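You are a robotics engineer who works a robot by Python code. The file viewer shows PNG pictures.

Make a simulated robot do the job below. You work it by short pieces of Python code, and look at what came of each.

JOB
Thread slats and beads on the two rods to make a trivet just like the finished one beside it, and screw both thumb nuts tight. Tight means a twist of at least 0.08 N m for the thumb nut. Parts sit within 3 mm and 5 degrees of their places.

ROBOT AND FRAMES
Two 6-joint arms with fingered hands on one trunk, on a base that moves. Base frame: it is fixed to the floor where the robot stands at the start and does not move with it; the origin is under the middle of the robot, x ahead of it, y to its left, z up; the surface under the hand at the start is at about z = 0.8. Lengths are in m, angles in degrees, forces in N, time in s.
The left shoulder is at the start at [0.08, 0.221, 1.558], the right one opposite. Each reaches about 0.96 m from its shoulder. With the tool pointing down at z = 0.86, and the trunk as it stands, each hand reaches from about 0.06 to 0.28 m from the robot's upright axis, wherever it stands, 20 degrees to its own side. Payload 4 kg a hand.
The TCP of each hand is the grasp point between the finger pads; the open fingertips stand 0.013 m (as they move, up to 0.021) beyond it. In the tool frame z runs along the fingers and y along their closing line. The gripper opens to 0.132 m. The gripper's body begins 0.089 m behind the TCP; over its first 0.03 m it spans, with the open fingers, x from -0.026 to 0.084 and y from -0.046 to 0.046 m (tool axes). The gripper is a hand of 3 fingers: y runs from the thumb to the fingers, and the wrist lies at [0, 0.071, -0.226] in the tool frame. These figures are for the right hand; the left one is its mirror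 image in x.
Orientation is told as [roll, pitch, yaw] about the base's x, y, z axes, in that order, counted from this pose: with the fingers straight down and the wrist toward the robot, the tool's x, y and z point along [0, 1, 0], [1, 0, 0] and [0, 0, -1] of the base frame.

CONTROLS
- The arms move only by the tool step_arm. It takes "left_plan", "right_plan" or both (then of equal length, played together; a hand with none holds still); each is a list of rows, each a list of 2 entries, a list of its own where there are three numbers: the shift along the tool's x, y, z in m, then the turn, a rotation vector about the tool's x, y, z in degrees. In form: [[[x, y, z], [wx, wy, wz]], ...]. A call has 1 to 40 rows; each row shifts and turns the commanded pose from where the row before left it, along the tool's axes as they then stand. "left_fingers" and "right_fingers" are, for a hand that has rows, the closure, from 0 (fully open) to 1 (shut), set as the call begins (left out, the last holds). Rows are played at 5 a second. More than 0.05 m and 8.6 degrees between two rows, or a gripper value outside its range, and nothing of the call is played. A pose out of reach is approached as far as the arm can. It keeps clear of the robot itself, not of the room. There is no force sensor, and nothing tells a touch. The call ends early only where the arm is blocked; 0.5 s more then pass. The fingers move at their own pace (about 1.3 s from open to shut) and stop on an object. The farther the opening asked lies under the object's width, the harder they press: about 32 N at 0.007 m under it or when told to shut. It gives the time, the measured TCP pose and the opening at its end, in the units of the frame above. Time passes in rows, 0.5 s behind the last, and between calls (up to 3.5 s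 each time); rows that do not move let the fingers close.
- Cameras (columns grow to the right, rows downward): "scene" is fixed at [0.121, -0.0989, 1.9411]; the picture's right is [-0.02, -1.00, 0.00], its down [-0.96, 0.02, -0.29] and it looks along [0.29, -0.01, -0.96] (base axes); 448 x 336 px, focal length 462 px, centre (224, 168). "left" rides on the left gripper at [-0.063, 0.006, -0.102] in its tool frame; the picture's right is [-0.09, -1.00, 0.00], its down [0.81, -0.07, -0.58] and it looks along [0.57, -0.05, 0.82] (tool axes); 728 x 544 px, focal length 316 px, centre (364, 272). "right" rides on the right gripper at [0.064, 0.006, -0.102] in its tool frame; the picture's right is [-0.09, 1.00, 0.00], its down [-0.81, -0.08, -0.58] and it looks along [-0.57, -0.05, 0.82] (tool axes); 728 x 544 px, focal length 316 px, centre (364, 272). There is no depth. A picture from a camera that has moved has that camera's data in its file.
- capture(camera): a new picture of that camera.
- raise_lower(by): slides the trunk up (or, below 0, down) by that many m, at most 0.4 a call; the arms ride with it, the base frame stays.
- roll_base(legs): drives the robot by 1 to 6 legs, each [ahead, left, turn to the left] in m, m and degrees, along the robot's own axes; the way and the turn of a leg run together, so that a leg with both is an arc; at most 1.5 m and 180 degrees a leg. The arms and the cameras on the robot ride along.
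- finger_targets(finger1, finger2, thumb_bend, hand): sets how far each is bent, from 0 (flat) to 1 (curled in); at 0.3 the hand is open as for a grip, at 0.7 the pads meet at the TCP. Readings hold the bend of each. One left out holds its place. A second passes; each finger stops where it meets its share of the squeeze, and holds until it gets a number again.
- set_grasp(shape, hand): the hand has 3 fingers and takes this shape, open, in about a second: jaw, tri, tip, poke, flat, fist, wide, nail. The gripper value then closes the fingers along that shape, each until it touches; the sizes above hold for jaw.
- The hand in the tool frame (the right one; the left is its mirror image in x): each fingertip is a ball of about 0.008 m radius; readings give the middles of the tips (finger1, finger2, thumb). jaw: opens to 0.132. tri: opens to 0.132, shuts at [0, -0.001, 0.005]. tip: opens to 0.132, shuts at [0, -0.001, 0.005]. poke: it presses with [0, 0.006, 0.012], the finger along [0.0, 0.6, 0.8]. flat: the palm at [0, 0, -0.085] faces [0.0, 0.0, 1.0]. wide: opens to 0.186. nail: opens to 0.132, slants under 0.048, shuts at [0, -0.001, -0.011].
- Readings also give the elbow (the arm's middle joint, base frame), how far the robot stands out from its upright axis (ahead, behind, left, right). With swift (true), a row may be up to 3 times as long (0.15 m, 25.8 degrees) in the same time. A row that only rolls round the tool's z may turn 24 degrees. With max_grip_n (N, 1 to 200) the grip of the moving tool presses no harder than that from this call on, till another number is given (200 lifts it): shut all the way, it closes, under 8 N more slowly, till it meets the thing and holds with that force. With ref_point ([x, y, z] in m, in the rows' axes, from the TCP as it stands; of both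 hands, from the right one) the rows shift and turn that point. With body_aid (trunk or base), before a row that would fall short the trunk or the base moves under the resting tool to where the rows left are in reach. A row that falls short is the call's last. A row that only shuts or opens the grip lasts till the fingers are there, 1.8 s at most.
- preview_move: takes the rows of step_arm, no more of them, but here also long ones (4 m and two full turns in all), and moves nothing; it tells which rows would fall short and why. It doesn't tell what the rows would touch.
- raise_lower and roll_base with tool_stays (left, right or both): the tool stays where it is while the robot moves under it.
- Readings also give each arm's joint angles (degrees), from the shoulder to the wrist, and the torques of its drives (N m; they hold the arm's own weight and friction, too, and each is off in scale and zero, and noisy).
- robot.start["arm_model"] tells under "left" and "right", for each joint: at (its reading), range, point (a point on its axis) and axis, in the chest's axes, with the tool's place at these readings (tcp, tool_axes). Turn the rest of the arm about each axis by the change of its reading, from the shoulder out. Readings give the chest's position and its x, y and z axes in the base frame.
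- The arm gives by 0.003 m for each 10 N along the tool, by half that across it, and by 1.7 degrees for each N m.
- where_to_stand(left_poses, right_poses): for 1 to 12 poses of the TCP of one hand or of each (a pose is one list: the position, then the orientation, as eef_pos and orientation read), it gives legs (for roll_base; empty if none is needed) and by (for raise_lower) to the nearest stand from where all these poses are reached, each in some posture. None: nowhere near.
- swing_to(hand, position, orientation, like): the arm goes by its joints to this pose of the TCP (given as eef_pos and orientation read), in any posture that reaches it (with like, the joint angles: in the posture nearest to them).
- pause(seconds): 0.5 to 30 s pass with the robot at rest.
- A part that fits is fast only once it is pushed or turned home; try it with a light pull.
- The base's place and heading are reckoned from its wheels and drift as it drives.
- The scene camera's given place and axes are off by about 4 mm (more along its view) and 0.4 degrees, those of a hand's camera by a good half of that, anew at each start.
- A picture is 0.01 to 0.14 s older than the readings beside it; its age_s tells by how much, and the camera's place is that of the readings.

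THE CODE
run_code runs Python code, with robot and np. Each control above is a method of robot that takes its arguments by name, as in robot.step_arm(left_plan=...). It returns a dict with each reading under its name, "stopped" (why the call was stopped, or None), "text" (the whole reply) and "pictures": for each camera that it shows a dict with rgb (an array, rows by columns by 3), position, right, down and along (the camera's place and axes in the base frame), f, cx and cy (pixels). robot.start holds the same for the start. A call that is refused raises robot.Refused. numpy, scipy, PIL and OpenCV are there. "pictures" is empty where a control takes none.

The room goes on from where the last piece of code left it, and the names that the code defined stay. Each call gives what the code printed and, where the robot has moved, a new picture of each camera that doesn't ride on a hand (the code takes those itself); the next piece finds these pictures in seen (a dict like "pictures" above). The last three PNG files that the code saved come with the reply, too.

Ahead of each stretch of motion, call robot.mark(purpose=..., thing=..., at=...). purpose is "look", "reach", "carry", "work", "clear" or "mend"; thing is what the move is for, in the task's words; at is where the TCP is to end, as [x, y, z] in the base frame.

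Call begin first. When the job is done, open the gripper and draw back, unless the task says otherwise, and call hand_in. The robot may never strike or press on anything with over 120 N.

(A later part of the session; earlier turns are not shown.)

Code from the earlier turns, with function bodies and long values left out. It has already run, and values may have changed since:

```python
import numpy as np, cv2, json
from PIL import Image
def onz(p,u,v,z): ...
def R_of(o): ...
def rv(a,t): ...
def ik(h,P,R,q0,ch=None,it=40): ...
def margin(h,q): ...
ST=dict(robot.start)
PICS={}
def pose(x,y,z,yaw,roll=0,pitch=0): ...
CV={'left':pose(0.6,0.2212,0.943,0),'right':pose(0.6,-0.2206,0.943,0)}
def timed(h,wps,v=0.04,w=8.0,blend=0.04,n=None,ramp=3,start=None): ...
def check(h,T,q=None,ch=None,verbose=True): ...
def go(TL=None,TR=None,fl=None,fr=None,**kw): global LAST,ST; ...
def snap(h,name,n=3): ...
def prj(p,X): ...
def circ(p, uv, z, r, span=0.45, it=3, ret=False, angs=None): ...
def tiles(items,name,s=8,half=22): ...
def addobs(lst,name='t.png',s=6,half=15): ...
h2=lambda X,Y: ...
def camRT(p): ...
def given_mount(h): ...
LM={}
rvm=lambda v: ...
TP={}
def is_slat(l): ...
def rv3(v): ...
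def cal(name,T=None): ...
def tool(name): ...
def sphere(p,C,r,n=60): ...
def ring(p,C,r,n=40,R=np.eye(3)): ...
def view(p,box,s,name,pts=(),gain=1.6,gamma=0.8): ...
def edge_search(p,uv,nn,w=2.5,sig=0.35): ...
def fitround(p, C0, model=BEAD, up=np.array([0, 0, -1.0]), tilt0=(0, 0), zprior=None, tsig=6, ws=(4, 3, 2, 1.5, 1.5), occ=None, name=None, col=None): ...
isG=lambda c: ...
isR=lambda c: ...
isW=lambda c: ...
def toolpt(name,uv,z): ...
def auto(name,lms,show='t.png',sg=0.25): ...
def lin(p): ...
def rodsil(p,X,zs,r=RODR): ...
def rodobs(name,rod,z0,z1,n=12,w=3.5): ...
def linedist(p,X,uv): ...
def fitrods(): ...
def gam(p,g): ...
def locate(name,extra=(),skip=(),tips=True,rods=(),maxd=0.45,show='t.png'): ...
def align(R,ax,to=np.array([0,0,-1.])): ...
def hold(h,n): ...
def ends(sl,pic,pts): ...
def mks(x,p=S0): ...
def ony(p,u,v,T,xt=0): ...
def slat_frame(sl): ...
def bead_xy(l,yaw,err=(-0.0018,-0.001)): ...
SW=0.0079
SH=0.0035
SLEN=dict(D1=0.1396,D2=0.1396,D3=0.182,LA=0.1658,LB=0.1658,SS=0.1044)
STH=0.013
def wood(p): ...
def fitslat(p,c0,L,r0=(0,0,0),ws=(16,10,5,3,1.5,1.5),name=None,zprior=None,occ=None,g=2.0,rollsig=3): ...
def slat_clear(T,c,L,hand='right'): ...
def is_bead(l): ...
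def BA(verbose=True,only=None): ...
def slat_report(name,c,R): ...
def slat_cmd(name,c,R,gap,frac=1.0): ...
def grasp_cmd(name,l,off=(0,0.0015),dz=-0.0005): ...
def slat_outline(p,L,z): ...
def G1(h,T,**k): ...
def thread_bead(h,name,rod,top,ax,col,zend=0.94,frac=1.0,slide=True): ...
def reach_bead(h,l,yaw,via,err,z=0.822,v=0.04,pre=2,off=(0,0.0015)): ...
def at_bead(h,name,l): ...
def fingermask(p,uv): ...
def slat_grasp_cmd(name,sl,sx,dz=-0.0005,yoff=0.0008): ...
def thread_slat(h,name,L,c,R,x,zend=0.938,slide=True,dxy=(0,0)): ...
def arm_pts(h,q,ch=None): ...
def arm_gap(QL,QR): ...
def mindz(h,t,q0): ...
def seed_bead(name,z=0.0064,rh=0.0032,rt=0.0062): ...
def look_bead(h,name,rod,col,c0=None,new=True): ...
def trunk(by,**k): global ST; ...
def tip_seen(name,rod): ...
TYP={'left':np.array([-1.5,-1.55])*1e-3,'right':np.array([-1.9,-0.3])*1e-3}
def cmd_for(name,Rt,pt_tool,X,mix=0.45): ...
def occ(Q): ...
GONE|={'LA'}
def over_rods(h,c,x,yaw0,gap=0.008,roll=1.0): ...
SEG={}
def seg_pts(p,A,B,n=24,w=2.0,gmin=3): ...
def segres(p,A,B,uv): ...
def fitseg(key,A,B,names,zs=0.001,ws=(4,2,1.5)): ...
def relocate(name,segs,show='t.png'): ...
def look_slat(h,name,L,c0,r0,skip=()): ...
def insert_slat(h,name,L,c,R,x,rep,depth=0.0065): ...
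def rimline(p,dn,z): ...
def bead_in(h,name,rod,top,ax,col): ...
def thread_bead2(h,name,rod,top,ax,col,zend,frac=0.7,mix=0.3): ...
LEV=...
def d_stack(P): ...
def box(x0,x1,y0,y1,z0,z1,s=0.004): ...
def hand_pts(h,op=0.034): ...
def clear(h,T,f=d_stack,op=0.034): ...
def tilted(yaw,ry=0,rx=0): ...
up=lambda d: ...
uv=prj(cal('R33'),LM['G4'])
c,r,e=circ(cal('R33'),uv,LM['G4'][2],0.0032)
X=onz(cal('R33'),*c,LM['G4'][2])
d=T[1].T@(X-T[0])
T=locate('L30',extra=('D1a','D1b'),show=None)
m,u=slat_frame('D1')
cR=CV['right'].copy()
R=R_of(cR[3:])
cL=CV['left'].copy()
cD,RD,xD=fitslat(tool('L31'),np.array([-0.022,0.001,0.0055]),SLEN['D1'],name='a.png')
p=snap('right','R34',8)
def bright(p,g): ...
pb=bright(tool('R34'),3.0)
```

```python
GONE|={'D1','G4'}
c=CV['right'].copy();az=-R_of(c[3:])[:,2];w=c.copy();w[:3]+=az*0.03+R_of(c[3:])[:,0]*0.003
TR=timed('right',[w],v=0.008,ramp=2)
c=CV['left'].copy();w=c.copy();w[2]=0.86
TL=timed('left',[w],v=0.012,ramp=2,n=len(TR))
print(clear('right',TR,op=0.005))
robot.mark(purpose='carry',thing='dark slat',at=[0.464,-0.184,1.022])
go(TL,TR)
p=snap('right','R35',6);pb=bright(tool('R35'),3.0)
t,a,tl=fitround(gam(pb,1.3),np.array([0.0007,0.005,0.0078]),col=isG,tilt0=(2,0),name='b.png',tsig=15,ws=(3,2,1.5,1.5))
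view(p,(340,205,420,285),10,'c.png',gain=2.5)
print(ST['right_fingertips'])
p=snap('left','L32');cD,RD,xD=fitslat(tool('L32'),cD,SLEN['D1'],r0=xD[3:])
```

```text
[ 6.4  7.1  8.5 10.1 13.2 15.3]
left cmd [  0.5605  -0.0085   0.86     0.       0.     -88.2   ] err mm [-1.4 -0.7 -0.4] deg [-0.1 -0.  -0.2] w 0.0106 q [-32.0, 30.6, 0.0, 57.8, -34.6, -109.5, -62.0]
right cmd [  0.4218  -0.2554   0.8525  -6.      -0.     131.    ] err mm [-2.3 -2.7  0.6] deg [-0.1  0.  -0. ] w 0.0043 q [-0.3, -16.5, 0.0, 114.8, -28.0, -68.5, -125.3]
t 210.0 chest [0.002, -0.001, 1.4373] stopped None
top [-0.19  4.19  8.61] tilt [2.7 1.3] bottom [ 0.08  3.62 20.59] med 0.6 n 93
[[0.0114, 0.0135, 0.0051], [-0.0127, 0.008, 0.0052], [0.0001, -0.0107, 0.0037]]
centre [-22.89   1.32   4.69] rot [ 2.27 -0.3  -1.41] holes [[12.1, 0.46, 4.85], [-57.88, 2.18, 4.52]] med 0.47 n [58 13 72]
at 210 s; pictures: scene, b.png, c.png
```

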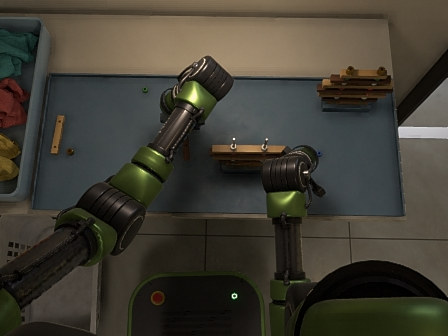

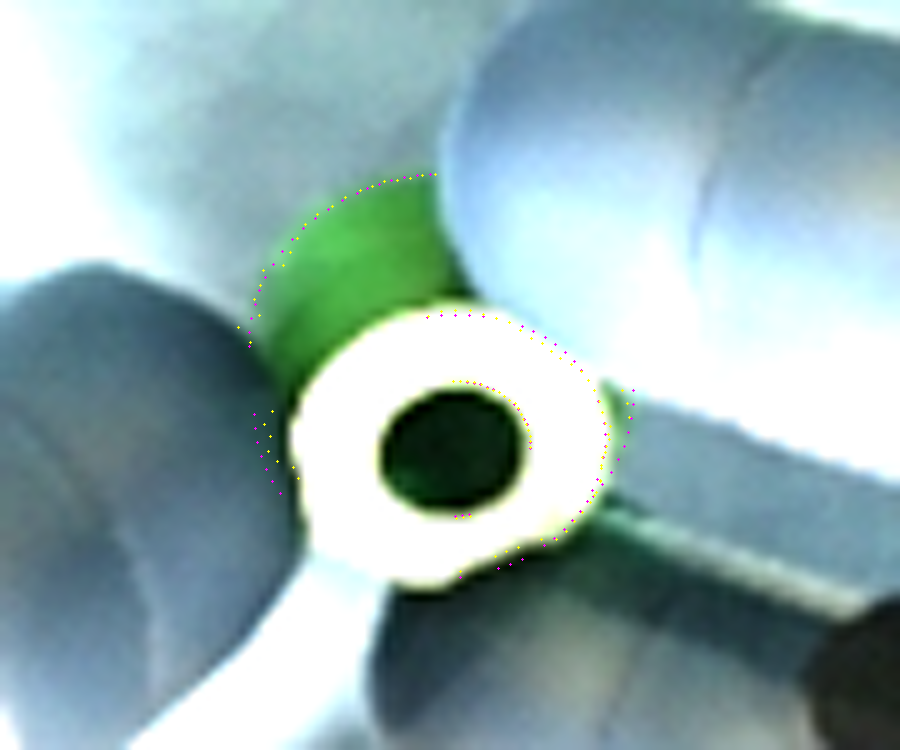

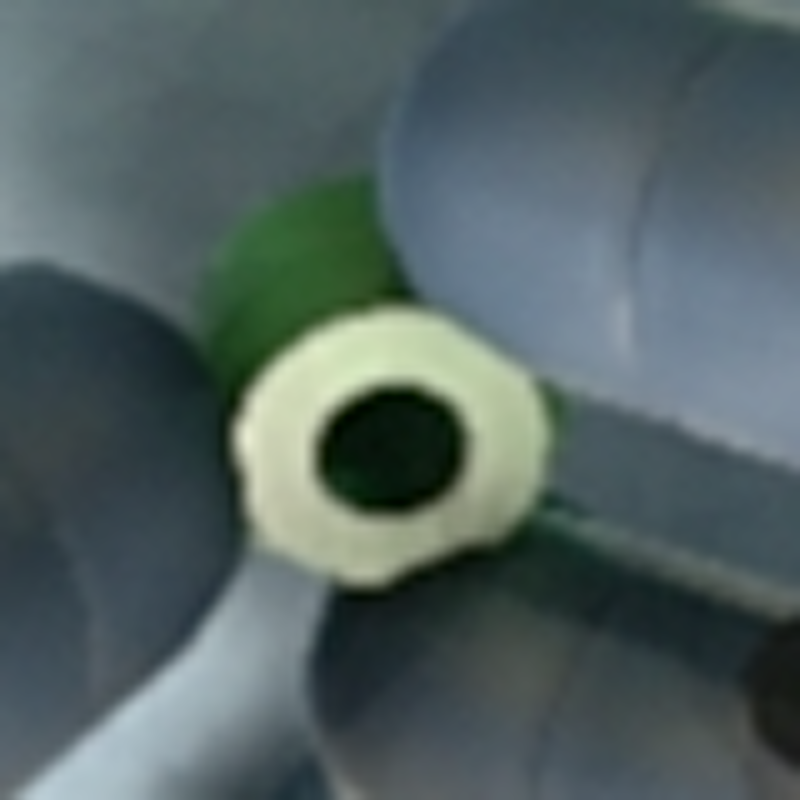

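```python
w=over_rods('left',cD,xD,-182,gap=0.008,roll=0.0);print(w)
TL=timed('left',[pose(0.558,-0.012,0.90,-100),pose(0.545,-0.04,1.0,-140),pose(0.51,-0.12,1.045,-170),np.r_[w[:2],1.043,w[3:]],w],v=0.04,w=8,blend=[0.02,0.05,0.04,0.015])
TR=timed('right',[np.r_[0.412,-0.27,0.885,tilted(132,-6)],pose(0.425,-0.33,0.93,134,-3),pose(0.445,-0.385,0.96,136)],v=0.025,blend=[0.03,0.04])
QL=check('left',TL);QR=check('right',TR);print(arm_gap(QL,QR));print(clear('right',TR,op=0.005));print(clear('left',TL,op=0.01))
def slat_d(T,c,L):
    P=box(-L/2,L/2,-SW,SW,0,STH)+c;return np.array([d_stack(t[:3]+P@R_of(t[3:]).T).min() for t in T])*1e3
print(slat_d(TL,cD,0.14).round(0))
t=w.copy();t[2]=0.966;print(arm_gap(check('left',[t],QL[-1]),QR[-1:]))
```

```text
[   0.4633   -0.1837    1.0215    0.3311   -2.264  -183.8312]
left 16 rows; min margin 5.8 at 1 [ -32.   30.    0.   62.  -37. -109.  -70.] end [ -51.   26.    0.   93.  -26.  -91. -140.]
right 10 rows; min margin 13.7 at 9 [  20.   -3.    0.  121.  -16.  -81. -158.] end [  20.   -3.    0.  121.  -16.  -81. -158.]
[0.228 0.231 0.236 0.24  0.244 0.248 0.252 0.254 0.253 0.247 0.236 0.223 0.2   0.176 0.162 0.16 ]
[ 21.6  24.6  29.1  32.   43.   59.5  79.1  96.1 107.8 113.8]
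[45.4 57.5 58.9 57.2 59.6 63.8 67.4 67.9 63.3 55.6 46.2 39.6 34.9 34.1 23.2 13.3]
[62. 62. 64. 68. 70. 76. 76. 76. 77. 71. 56. 43. 34. 30. 18.  8.]
left 1 rows; min margin 31.3 at 0 [ -51.   23.    0.   88.  -27.  -84. -137.] end [ -51.   23.    0.   88.  -27.  -84. -137.]
[0.153]
at 210 s; pictures: none, as the robot has not moved
```

```python
go(TL,TR)
G1('left',hold('left',1),max_grip_n=10) if False else None
cD,RD,xD,rep=look_slat('left','L33',SLEN['D1'],cD,xD[3:])
for r_ in ('tipL','tipR'): tip_seen('L33',r_)
view(PICS['L33'],(0,0,728,544),1,'b.png',gain=1.3)
p=snap('right','R36',4);t,a,tl=fitround(gam(tool('R36'),2.1),t if False else np.array([-0.0002,0.0042,0.0084]),col=isG,tilt0=(2,0),name='c.png',ws=(3,2,1.5,1.5))
```

```text
left cmd [   0.4633   -0.1837    1.0215    0.3311   -2.264  -183.8312] err mm [-2.5 -0.3 -0.8] deg [-0.2 -0.3  0. ] w 0.0104 q [-51.5, 24.9, 0.0, 94.9, -26.8, -91.5, -139.6]
right cmd [  0.445  -0.385   0.96    0.      0.    136.   ] err mm [-0.5 -3.6  0.9] deg [ 0.  -0.1  0.1] w 0.0043 q [20.5, -4.0, 0.0, 122.0, -15.1, -80.5, -159.1]
t 213.8 chest [0.0016, -0.0029, 1.4372] stopped None
L33 []  d [0. 0. 0. 0. 0. 0.] sd [0.5 0.5 0.5] true-cmd [-2.48 -1.08 -0.38] [-0.22 -0.25  0.05]
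L33 relocated {'front': (10, -0.01), 'rim': (14, 0.01)} sd [0.34 0.5  0.23] true-cmd [-2.47 -1.08 -0.06] [-0.22 -0.27  0.05]
centre [-22.7    1.01   5.53] rot [ 1.1   0.85 -1.77] holes [[12.28, -0.06, 5.0], [-57.68, 2.09, 6.05]] med 0.71 n [58 13 72]
tipR [-0.65 -0.08  7.8 ] tipL [-1.18 -0.03  6.22] normal [-0.017 -0.023 -1.   ]
tip pred [381.2436  71.6148] seen [380.4457  72.535 ] 0.00232 0.11 [-0.2554 -0.2716]
tip pred [366.321  248.0699] seen [365.6178 248.6007] 0.00191 0.21 [-0.3201 -0.3041]
top [-0.7   4.63  9.68] tilt [2.  5.1] bottom [ 0.36  4.22 21.63] med 0.42 n 90
at 214 s; pictures: scene, a.png, b.png, c.png
```

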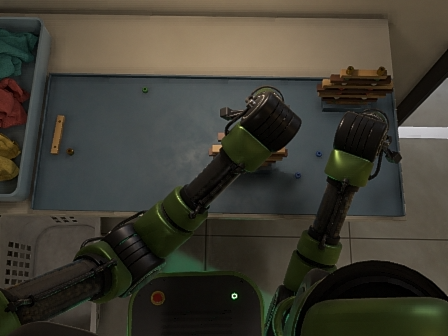

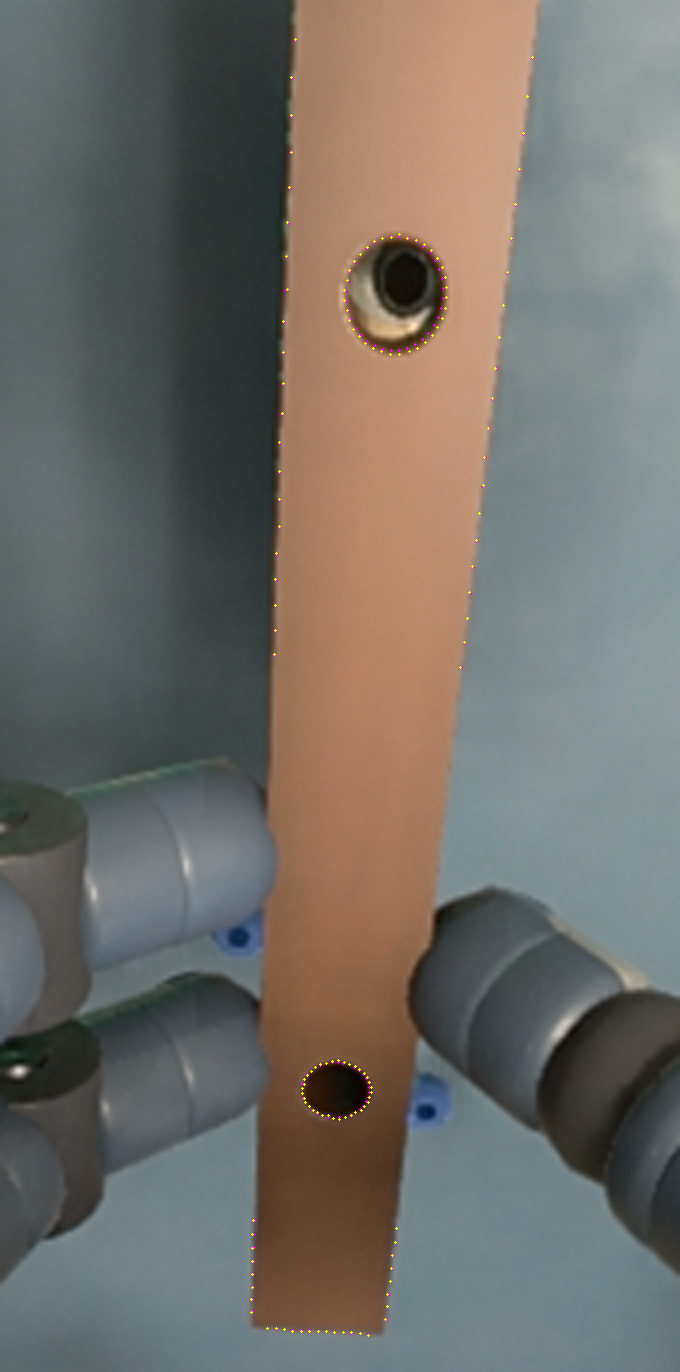

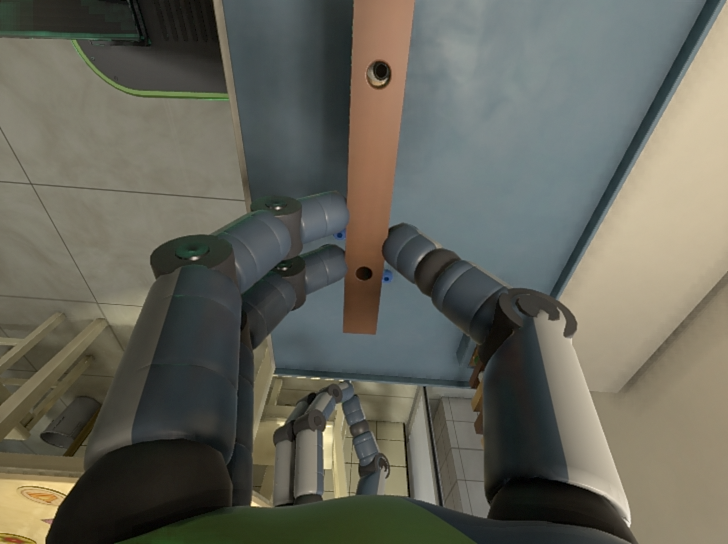

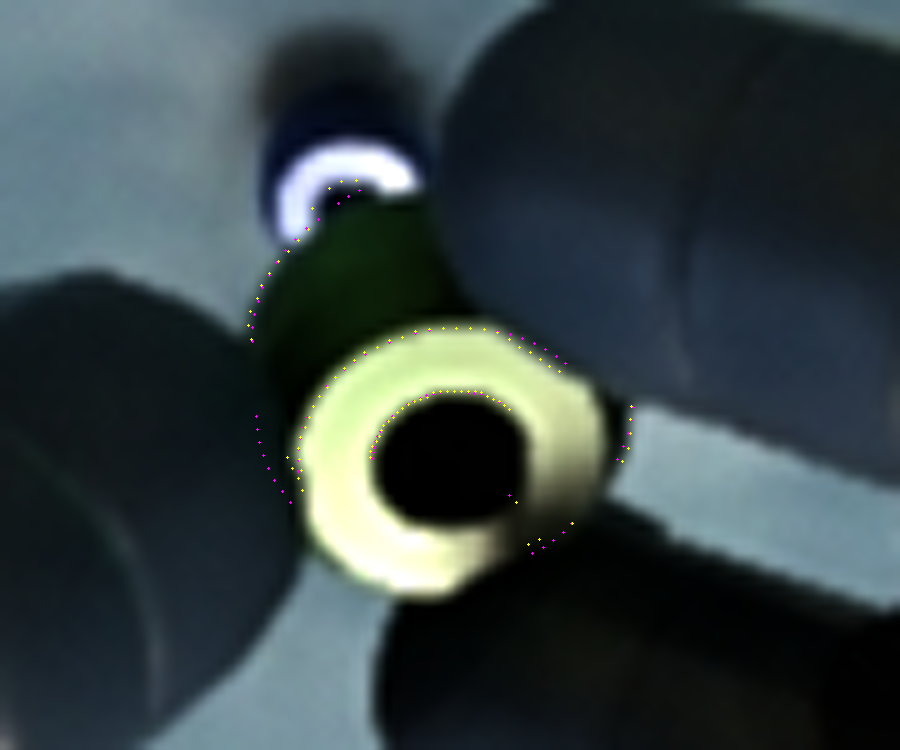

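```python
for n_ in ('R35','R36'):
    c_,r_,e_=circ(tool(n_),prj(tool(n_),np.array([-0.0002,0.0042,0.0084])),0.0084,0.0032);print(n_,c_,r_,e_)
TP['L33']=(TP['L33'][0]+[0.0002,0.00025,0],TP['L33'][1])
xm=xD.copy();xm[3:5]=[1.3,0.5];Rm=rv3(np.radians(xm[3:]))
w=slat_cmd('L33',cD,Rm,0.003);print(w-CV['left'])
G1('left',timed('left',[w],v=0.003,w=1.5,ramp=1))
cD,RD,xD,rep=look_slat('left','L34',SLEN['D1'],cD,xD[3:])
dd,ok=tip_seen('L34','tipL')
view(PICS['L34'],(350,45,410,105),12,'b.png',[ring(cal('L34'),LM['tipL'],0.0025),ring(tool('L34'),cD+RD@[-0.035,0,STH],SH,R=RD),ring(tool('L34'),cD+RD@[-0.035,0,0],SH,R=RD)],gain=1.3)
```

```text
R35 [379.1588 250.2139] 0.003171740360797804 0.08119189441822611
R36 [380.1864 250.4115] 0.0031265754168079874 0.05744587033599223
[-0.0001 -0.0003 -0.0044 -1.0073  0.6712 -0.3947]
left cmd [   0.4632   -0.1839    1.0172   -0.6762   -1.5928 -184.2259] err mm [-2.1 -0.9 -0.2] deg [-0.2  0.   0. ] w 0.0104 q [-51.8, 24.8, 0.0, 94.2, -27.5, -91.0, -140.0]
t 214.6 chest [0.0015, -0.0031, 1.4372] stopped None
L34 []  d [0. 0. 0. 0. 0. 0.] sd [0.5 0.5 0.5] true-cmd [-2.01 -0.77 -0.15] [-0.19  0.07 -0.  ]
L34 relocated {'front': (10, -0.04), 'rim': (14, -0.0)} sd [0.47 0.5  0.25] true-cmd [-2.66 -0.76  0.21] [-0.2   0.11 -0.  ]
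centre [-22.78   1.02   5.42] rot [ 0.67  0.84 -1.76] holes [[12.19, -0.06, 4.9], [-57.76, 2.09, 5.94]] med 0.63 n [58 13 72]
tipR [-1.01  0.39  3.57] tipL [-0.95  0.44  3.21] normal [-0.018 -0.005 -1.   ]
tip pred [380.2639  73.693 ] seen [379.7771  74.4427] 0.00229 0.13 [-0.1516 -0.2142]
at 215 s; pictures: scene, a.png, b.png
```

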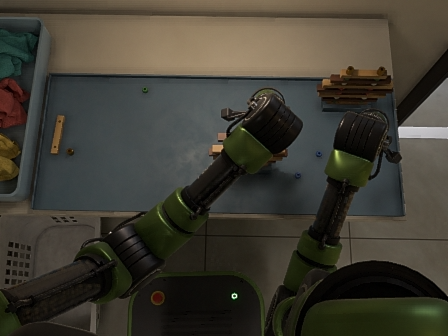

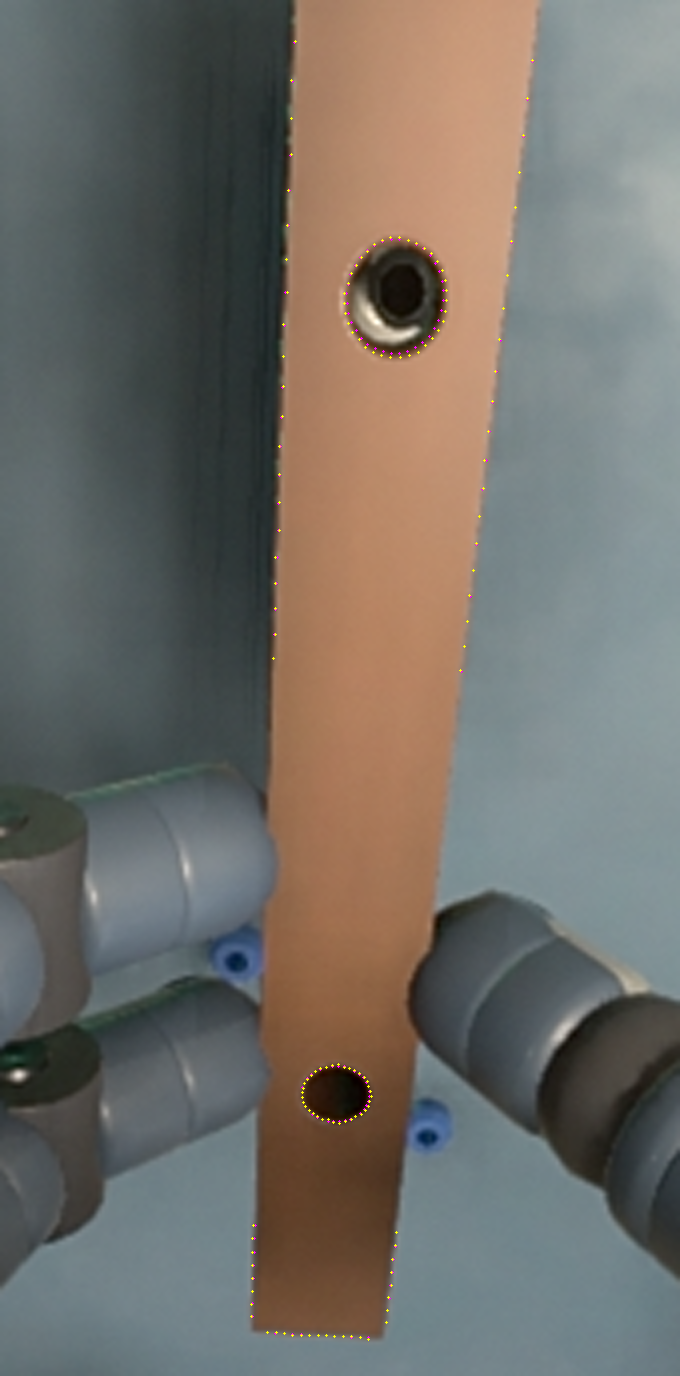

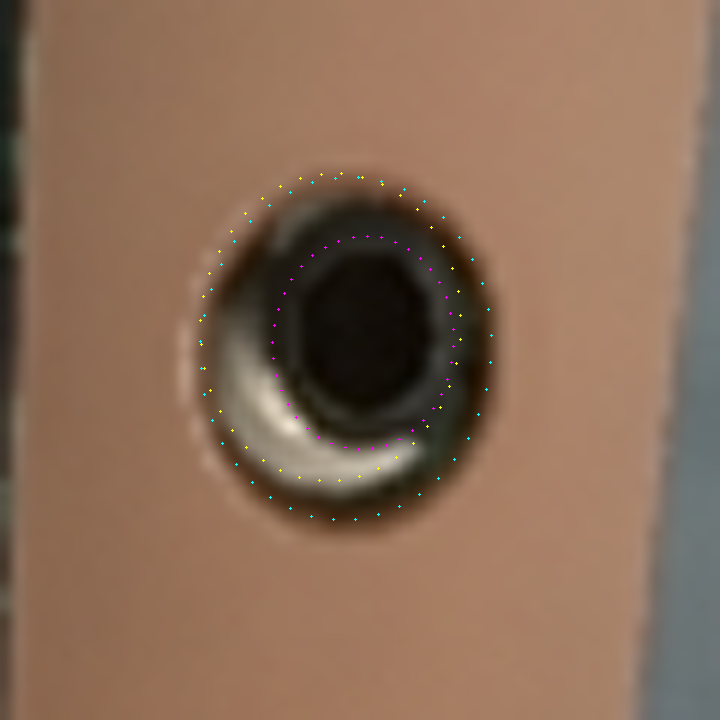

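```python
rep2=rep.copy();rep2[:,0]=-0.95;rep2[:,1]=0.15
ok,rep2=insert_slat('left','L35',SLEN['D1'],cD,RD,xD,rep2)
view(PICS['L35'],(0,0,728,544),1,'b.png',gain=1.3)
```

```text
left cmd [   0.464    -0.1841    1.0073   -0.6762   -1.5928 -184.2259] err mm [-2.4  0.6  0.7] deg [-0.2  0.   0. ] w 0.0107 q [-51.7, 24.4, 0.0, 93.4, -27.5, -89.8, -139.5]
t 216.1 chest [0.0015, -0.0031, 1.4372] stopped None
L35 []  d [0. 0. 0. 0. 0. 0.] sd [0.5 0.5 0.5] true-cmd [-1.78  0.39  1.21] [-0.23  0.08  0.02]
L35 relocated {'front': (10, -0.04), 'rim': (14, -0.03)} sd [0.42 0.5  0.22] true-cmd [-2.16  0.41  1.21] [-0.23  0.12  0.02]
centre [-22.36   0.46   5.47] rot [ 0.55 -0.23 -1.09] holes [[12.63, -0.2, 5.61], [-57.35, 1.13, 5.33]] med 0.69 n [59 13 72]
tipR [ 0.33  1.23 -6.04] tipL [ 1.21  1.23 -5.14] normal [-0.019  0.013 -1.   ]
ok
at 216 s; pictures: scene, a.png, b.png
```

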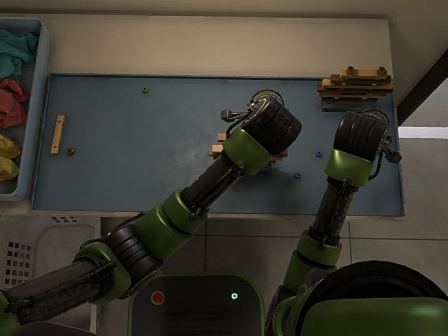

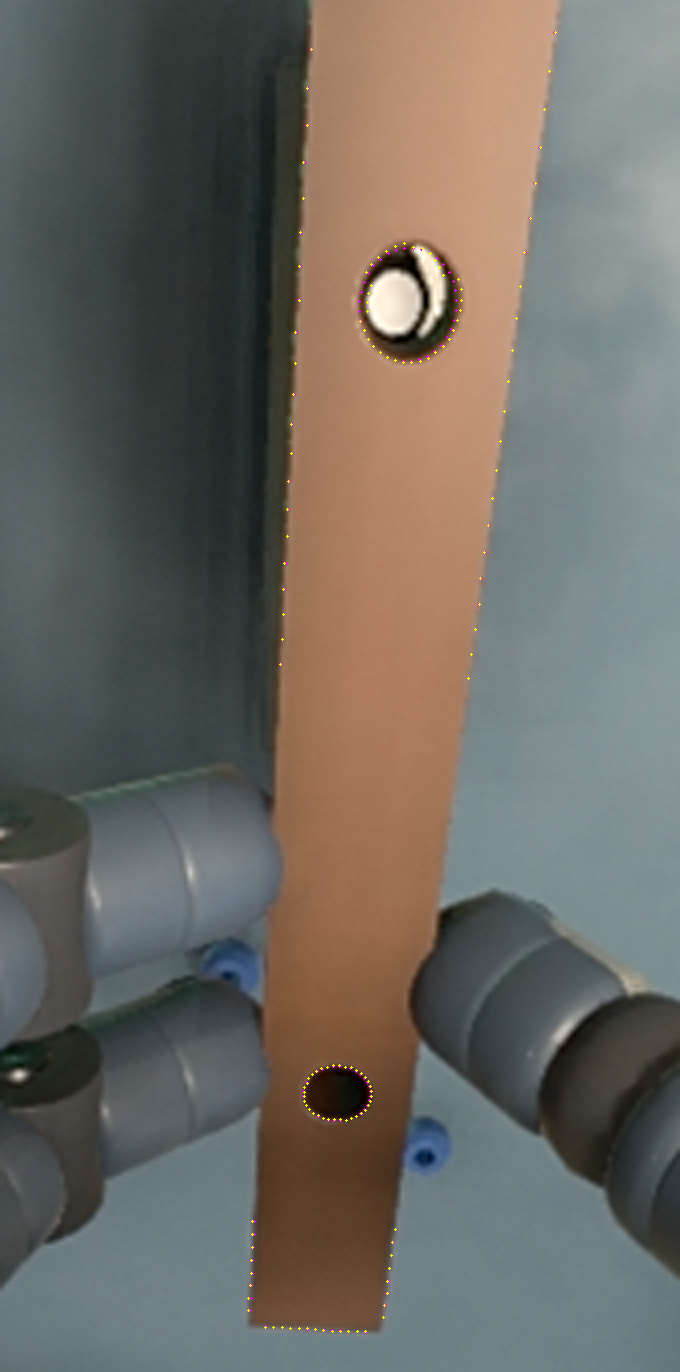

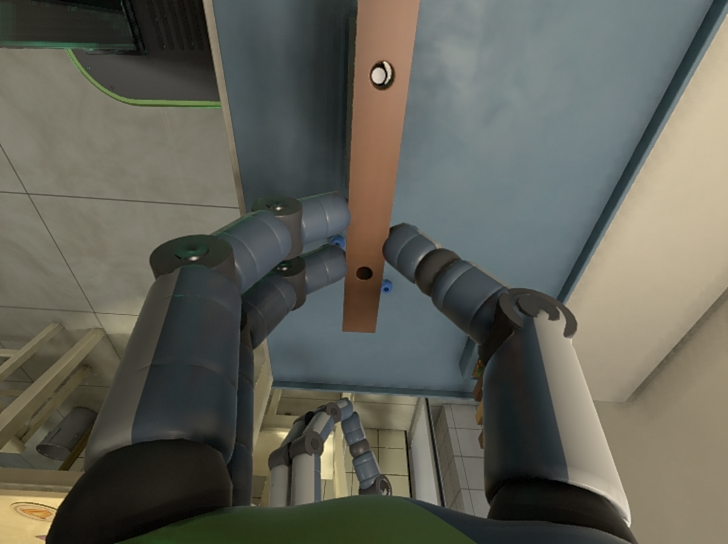

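```python
c=CV['left'].copy();c[2]=0.9658;c[0]-=0.0004;c[1]-=0.0004
G1('left',timed('left',[c],v=0.012))
c2,R2,x2,rep=look_slat('left','L36',SLEN['D1'],cD,xD[3:])
view(PICS['L36'],(0,0,728,544),1,'b.png',gain=1.3)
```

```text
left cmd [   0.4636   -0.1845    0.9658   -0.6762   -1.5928 -184.2259] err mm [-1.   0.6  0.6] deg [-0.2  0.   0. ] w 0.0107 q [-51.8, 22.5, 0.0, 89.0, -27.7, -84.2, -136.5]
t 217.8 chest [0.0015, -0.003, 1.4372] stopped None
L36 []  d [0. 0. 0. 0. 0. 0.] sd [0.5 0.5 0.5] true-cmd [-1.29  0.19  0.28] [-0.18  0.08  0.06]
L36 relocated {'front': (9, -0.05), 'rim': (10, 0.02)} sd [0.35 0.5  0.21] true-cmd [-1.65  0.2   0.74] [-0.18  0.1   0.07]
centre [-22.85   0.53   5.19] rot [-0.38 -0.04 -1.15] holes [[12.14, -0.18, 5.21], [-57.85, 1.23, 5.16]] med 0.63 n [58 13 72]
tipR [  0.27   1.09 -47.58] tipL [  1.01   1.11 -46.85] normal [-0.035  0.012 -0.999]
at 218 s; pictures: scene, a.png, b.png
```

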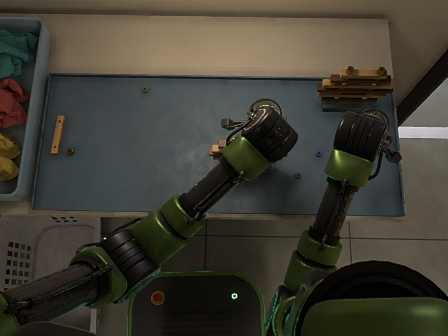

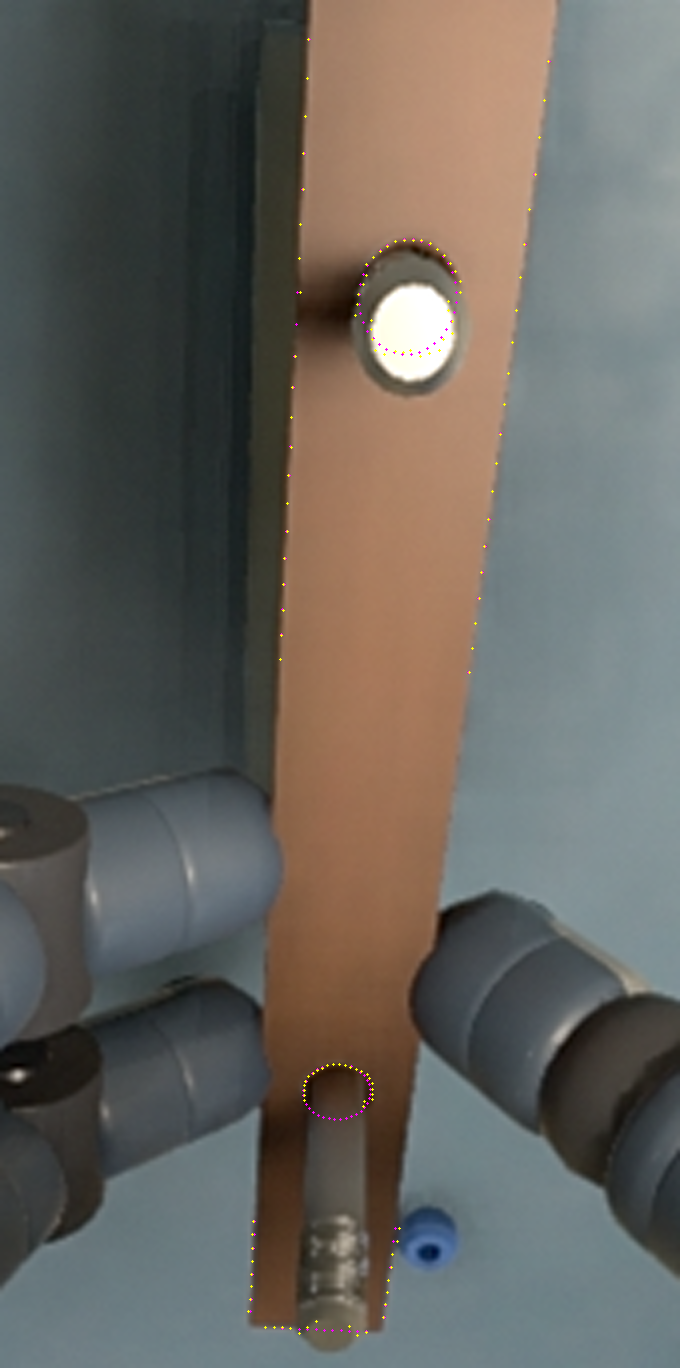

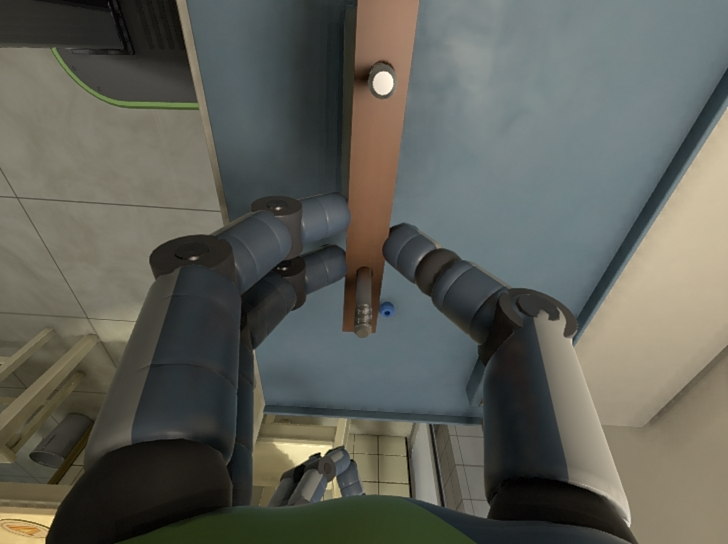

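```python
T=locate('L36',extra=('tipL','tipR','B2'),show='t.png');T=relocate('L36',['front','rim'],show=None)
for r_ in('tipL','tipR'): tip_seen('L36',r_)
print(SEG['rim'],SEG['front'])
STACK=0.960;LEV.append((0.947,0.960,0.0698,SW))
A_,B_=np.array(SEG['rim'][0]),np.array(SEG['rim'][1]);ur=(B_-A_)/np.linalg.norm(B_-A_);nr=np.array([ur[1],-ur[0],0]);nr*=np.sign(nr[0])
print((A_-np.array([0.6903,-0.2182,0]))@nr,(A_-LM['G1'])@nr)
```

```text
L36 ['B2'] max res 0.9 d [-0.3 -0.5  0.4 -1.   0.3 -0.4] sd [0.37 0.53 0.52] true-cmd [-1.58 -0.28  0.65] [-0.23  0.1   0.04]
L36 relocated {'front': (9, -0.06), 'rim': (10, 0.03)} sd [0.33 0.57 0.21] true-cmd [-1.65 -0.23  0.76] [-0.23  0.11  0.04]
tip pred [378.0054  86.3   ] seen [382.7434  83.753 ] 0.00206 0.04 [0.9214 0.4566]
tip pred [359.4715 334.8905] seen [362.3466 333.8907] 0.00195 0.04 [0.9265 0.4969]
(array([0.715 , 0.0492, 0.8196]), array([ 0.6998, -0.2946,  0.8196])) (array([0.3445, 0.0199, 0.803 ]), array([ 0.3296, -0.32  ,  0.803 ]))
0.012881117548375133 0.04142515604860266
at 218 s; pictures: t.png
```

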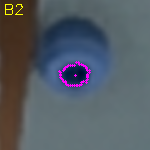

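```python
def d_rim(P): return np.hypot(np.maximum(0,(A_-P)@nr-0.0025),np.maximum(0,P[:,2]-0.8196))
for yw in(-160,-145,-135):
    X=LM['G1']-R_of([0,0,yw])@[0,0.0015,0];t=pose(X[0]-TYP['left'][0],X[1]-TYP['left'][1],0.8218,yw);q=ik('left',t[:3],R_of(t[3:]),np.array([-10,24,0,62,-20,-51,-146.]),np.array(ST['chest position']))
    print(yw,clear('left',t,d_rim,0.029),q.round(0),margin('left',q))
c=CV['left'].copy();w1=c.copy();w1[2]=1.035
TL=reach_bead('left','G1',-148,[w1,pose(0.56,-0.02,1.03,-165)],TYP['left'],z=0.8218,pre=2)
Rt=R_of(tilted(160,-3,-2));X=LM['tipR']+[0.0004,0.0002,0.008]-Rt@np.array([0.0002,0.004,0.0208]);X[:2]-=[-0.002,-0.0018];w=np.r_[X,tilted(160,-3,-2)];print(w)
TR=np.r_[hold('right',8),timed('right',[pose(0.455,-0.30,1.035,148),np.r_[w[:2],1.045,w[3:]],w],v=0.03,blend=[0.05,0.015])]
QL=check('left',TL);QR=check('right',TR);print(arm_gap(QL,QR));print(clear('left',TL,op=0.029));print(clear('right',TR,op=0.005));print(TL.round(3))
```

```text
-160 [3.7] [ -15.   30.    0.   52.  -28.  -51. -133.] 38.52306455598463
-145 [7.2] [ -16.   33.    0.   47.  -36.  -58. -115.] 45.00354434848541
-135 [10.5] [ -17.   36.    0.   42.  -40.  -63. -104.] 40.284538388770876
[  0.4669  -0.1977   1.0244  -3.0012  -1.9991 160.0524]
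left 19 rows; min margin 21.9 at 6 [ -43.   24.    0.   99.  -28.  -93. -142.] end [ -16.   32.    0.   48.  -35.  -57. -119.]
right 19 rows; min margin 11.3 at 13 [   5.    0.    0.  131.  -15.  -94. -161.] end [  -6.    1.    0.  129.  -14.  -94. -158.]
[0.149 0.149 0.151 0.153 0.164 0.198 0.232 0.265 0.29  0.307 0.318 0.33  0.341 0.346 0.345 0.326 0.304 0.295 0.295]
[  4.1   4.1   8.6   9.8  24.3  23.8  26.2  48.2  77.4  97.7 115.1 129.4 147.8 170.3 193.3 190.8 180.6 175.9 174.3]
[113.8 113.8 113.8 113.8 113.8 113.8 113.8 113.8 110.3 103.3  93.6  83.8  73.8  65.4  46.7  34.1  33.4  22.4  15.1]
[[   0.464   -0.184    0.966   -0.676   -1.593 -184.226]
 [   0.464   -0.184    0.966   -0.676   -1.593 -184.226]
 [   0.464   -0.184    0.977   -0.676   -1.593 -184.226]
 [   0.464   -0.184    0.999   -0.676   -1.593 -184.226]
 [   0.467   -0.179    1.031   -0.652   -1.535 -183.531]
 [   0.486   -0.146    1.034   -0.516   -1.216 -179.683]
 [   0.506   -0.112    1.033   -0.378   -0.891 -175.757]
 [   0.526   -0.078    1.032   -0.24    -0.566 -171.83 ]
 [   0.546   -0.045    1.028   -0.114   -0.269 -167.921]
 [   0.567   -0.016    1.015   -0.032   -0.075 -164.202]
 [   0.588    0.009    0.994   -0.      -0.001 -160.921]
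 [   0.609    0.03     0.968    0.       0.    -157.988]
 [   0.629    0.051    0.942    0.       0.    -155.061]
 [   0.65     0.072    0.916    0.       0.    -152.134]
 [   0.669    0.092    0.89     0.       0.    -149.3  ]
 [   0.678    0.101    0.859    0.       0.    -148.056]
 [   0.678    0.101    0.837    0.       0.    -148.   ]
 [   0.678    0.101    0.826    0.       0.    -148.   ]
 [   0.678    0.101    0.822    0.       0.    -148.   ]]
at 218 s; pictures: none, as the robot has not moved
```

```python
TL=reach_bead('left','G1',-143,[w1,pose(0.56,-0.02,1.03,-163)],TYP['left']+[-0.0003,0.0005],z=0.8218,pre=3)
TR=np.r_[hold('right',8),timed('right',[pose(0.455,-0.30,1.035,148),np.r_[w[:2],1.045,w[3:]],w],v=0.03,blend=[0.05,0.015],n=len(TL)-8)]
QL=check('left',TL);QR=check('right',TR);print(arm_gap(QL,QR).min())
robot.mark(purpose='carry',thing='green bead',at=[0.465,-0.2,0.985])
go(TL,TR,fl=0.78)
d=at_bead('left','L37','G1')
p=snap('right','R37',4);view(p,(0,0,728,544),2,'a.png',gain=1.3)
T=locate('R37',skip=('tipR','tipL'),show=None);T=relocate('R37',['front','rim'],show=None);dd,ok=tip_seen('R37','tipL')
top,ax,tl=fitround(gam(tool('R37'),2.1),np.array([-0.0002,0.0044,0.0086]),col=lambda c:isG(c)|(c.sum(-1)>420),tilt0=(2,2),name='c.png',ws=(3,2,1.5,1.5))
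bb=top+ax*0.012;print('bottom - tip',(T[0]+T[1]@bb-LM['tipR'])*1e3,'axis',T[1]@ax)
```

```text
left 20 rows; min margin 21.6 at 7 [ -43.   24.    0.   98.  -28.  -93. -141.] end [ -16.   34.    0.   46.  -37.  -59. -113.]
right 20 rows; min margin 11.2 at 13 [   6.   -0.    0.  131.  -16.  -93. -161.] end [  -6.    1.    0.  129.  -14.  -94. -158.]
0.149
left cmd [   0.6787    0.1006    0.8218    0.        0.     -143.    ] err mm [-2.5  0.6  0.3] deg [-0.1 -0.1  0. ] w 0.0302 q [-16.7, 31.7, 0.0, 49.8, -36.5, -60.5, -113.8]
right cmd [  0.4669  -0.1977   1.0244  -3.0012  -1.9991 160.0524] err mm [-2.7 -2.7  1.5] deg [0.1 0.1 0. ] w 0.0043 q [-5.5, -0.3, 0.0, 130.7, -13.2, -94.2, -158.6]
t 223.1 chest [0.0037, 0.0001, 1.4385] stopped None
L37 ['G1'] max res 0.3 d [ 0.9 -0.6  0.6 -0.  -0.   0. ] sd [0.26 0.29 0.62] true-cmd [-1.44 -0.16  1.03] [-0.07 -0.02 -0.  ]
bead in tool [0.46 2.33 6.03] TCP z 0.8228 hole 6.47
R37 []  d [0. 0. 0. 0. 0. 0.] sd [0.5 0.5 0.5] true-cmd [-2.76 -3.55  1.37] [0.15 0.07 0.04]
R37 relocated {'front': (13, 0.02), 'rim': (14, 0.06)} sd [0.47 0.5  0.3 ] true-cmd [-2.45 -3.56  1.86] [ 0.16 -0.01  0.  ]
tip pred [419.4239 320.6421] seen [419.2366 319.2657] 0.0019 0.07 [-0.2831 -1.1768]
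top [0.21 4.56 7.53] tilt [3.9 0.5] bottom [ 0.32  3.75 19.5 ] med 0.62 n 185
bottom - tip [ 0.1707 -1.7783 11.1483] axis [ 0.0459  0.0323 -0.9984]
at 223 s; pictures: scene, a.png, c.png
```

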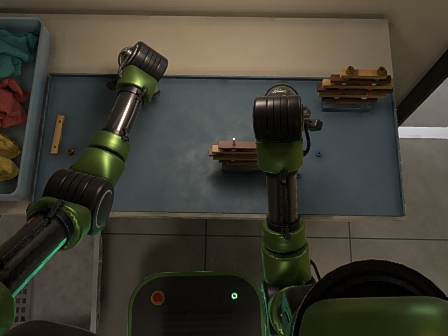

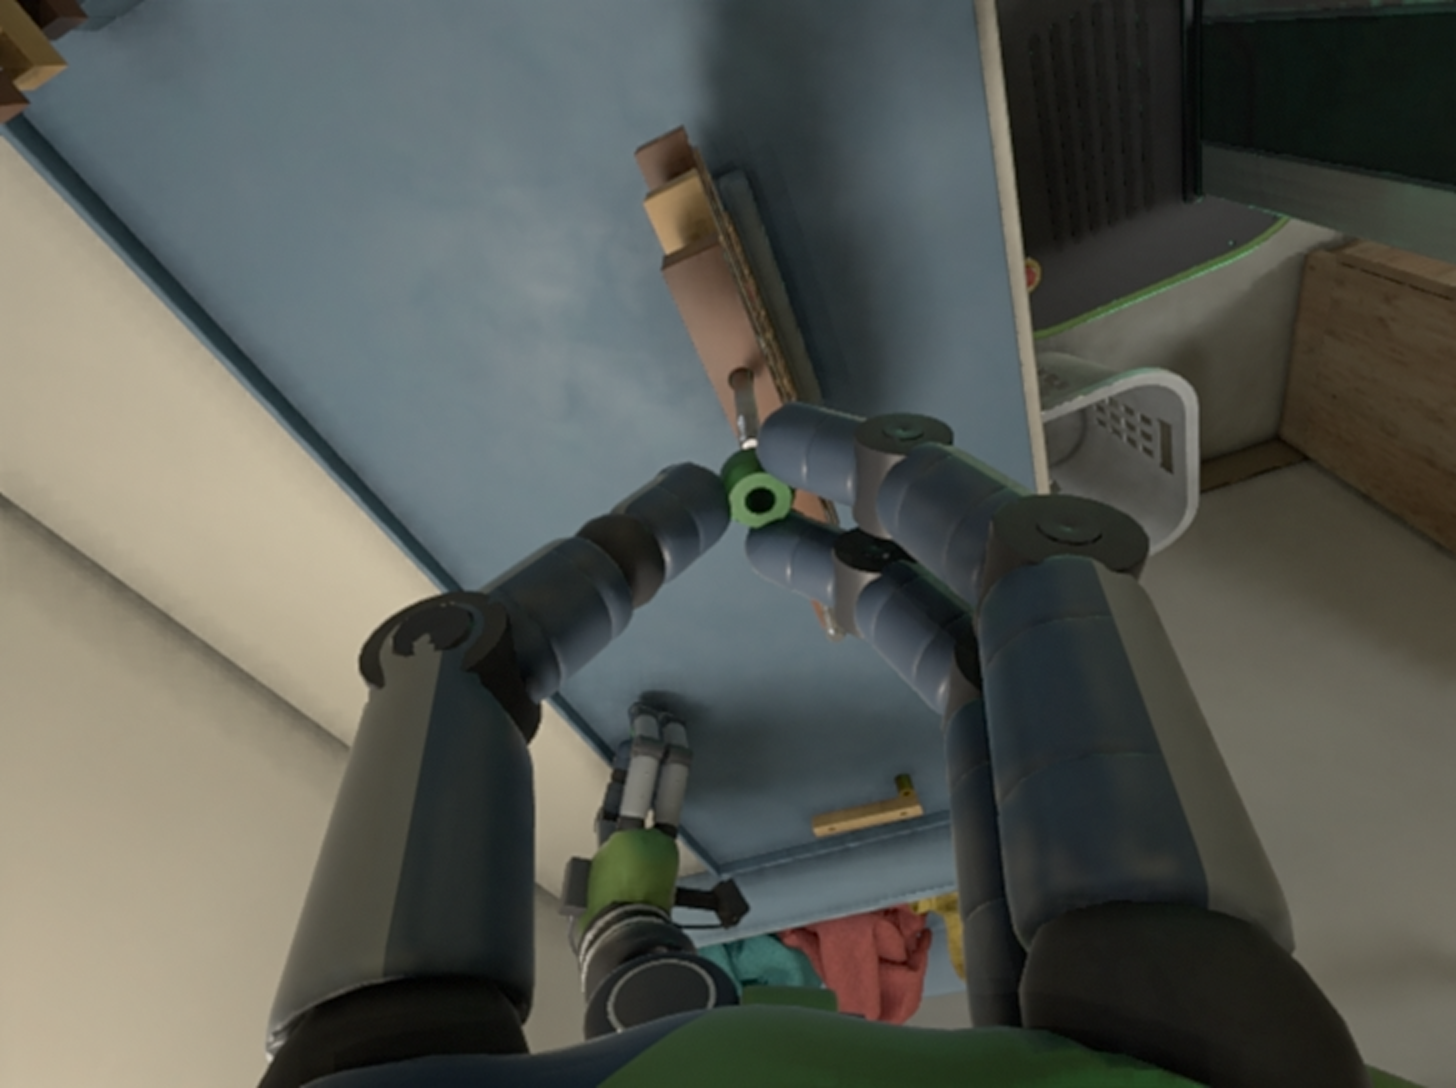

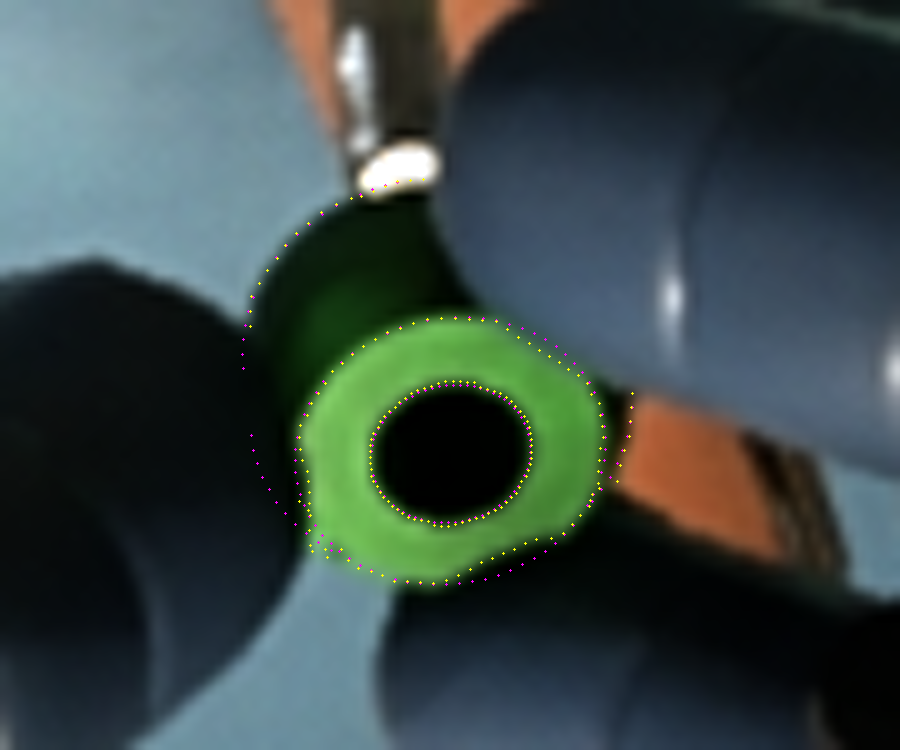

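```python
q=cal('R37')
pts=[ring(q,LM['tipL'],0.00185,20),ring(q,LM['tipR'],0.00185,20),ring(q,LM['tipR']*[1,1,0]+[0,0,0.96],0.0035,30),ring(q,LM['tipL']*[1,1,0]+[0,0,0.96],0.0035,30)]
a=view(PICS['R37'],(350,170,400,240),12,None,pts,gain=1.3);b=view(PICS['R37'],(390,270,440,340),12,None,pts,gain=1.3)
Image.fromarray(np.hstack([a,b])).save('a.png')
```

```text
at 223 s; pictures: a.png
```

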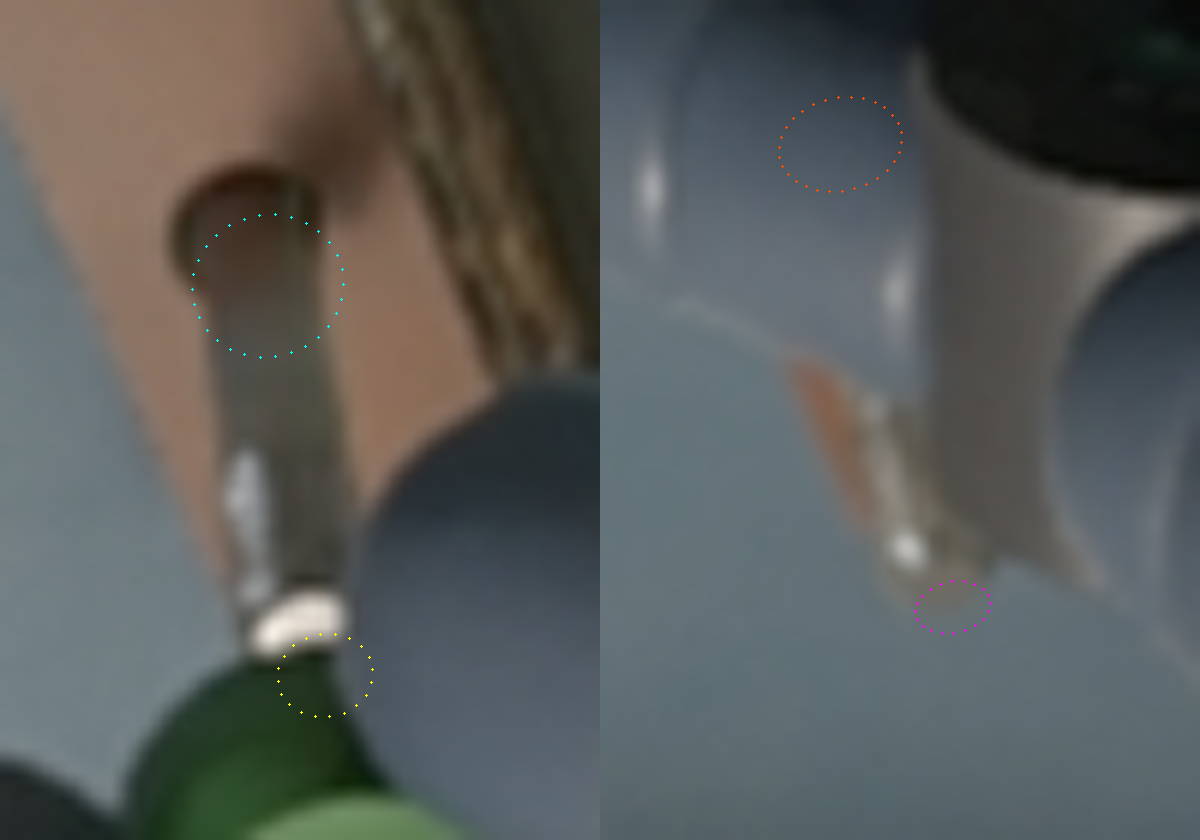

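```python
q=cal('R37');uv=np.array([350+300/12,170+631/12]);X=onz(q,*uv,0.9958);print((X-LM['tipR'])*1e3)
# visible arc faces the camera side (tool +x)
ux=TP['R37'][1][:,0];a0=np.degrees(np.arctan2(ux[1],ux[0]))
c_,r_,e_,E=circ(gam(q,2.1),uv,0.9958,0.00187,span=0.3,ret=True,angs=np.linspace(a0-60,a0+90,30));X=onz(q,*c_,0.9958);print(c_,r_,e_,(X-LM['tipR'])*1e3)
XL=onz(q,390+338/12,270+586/12,0.9958);print((XL-LM['tipL'])*1e3)
view(PICS['R37'],(360,205,390,235),24,'a.png',[E,ring(q,X,0.00187,30)],gain=1.1)
print('bottom - seen tip',(T[0]+T[1]@bb-X)*1e3)
```

```text
[ 0.0922 -2.236  -0.0043]
[375.6029 223.262 ] 0.0016485131299819784 0.06510342520054097 [-0.0152 -1.7871 -0.0043]
[ 0.1577 -1.866   0.0389]
bottom - seen tip [ 0.1858  0.0088 11.1526]
at 223 s; pictures: a.png
```

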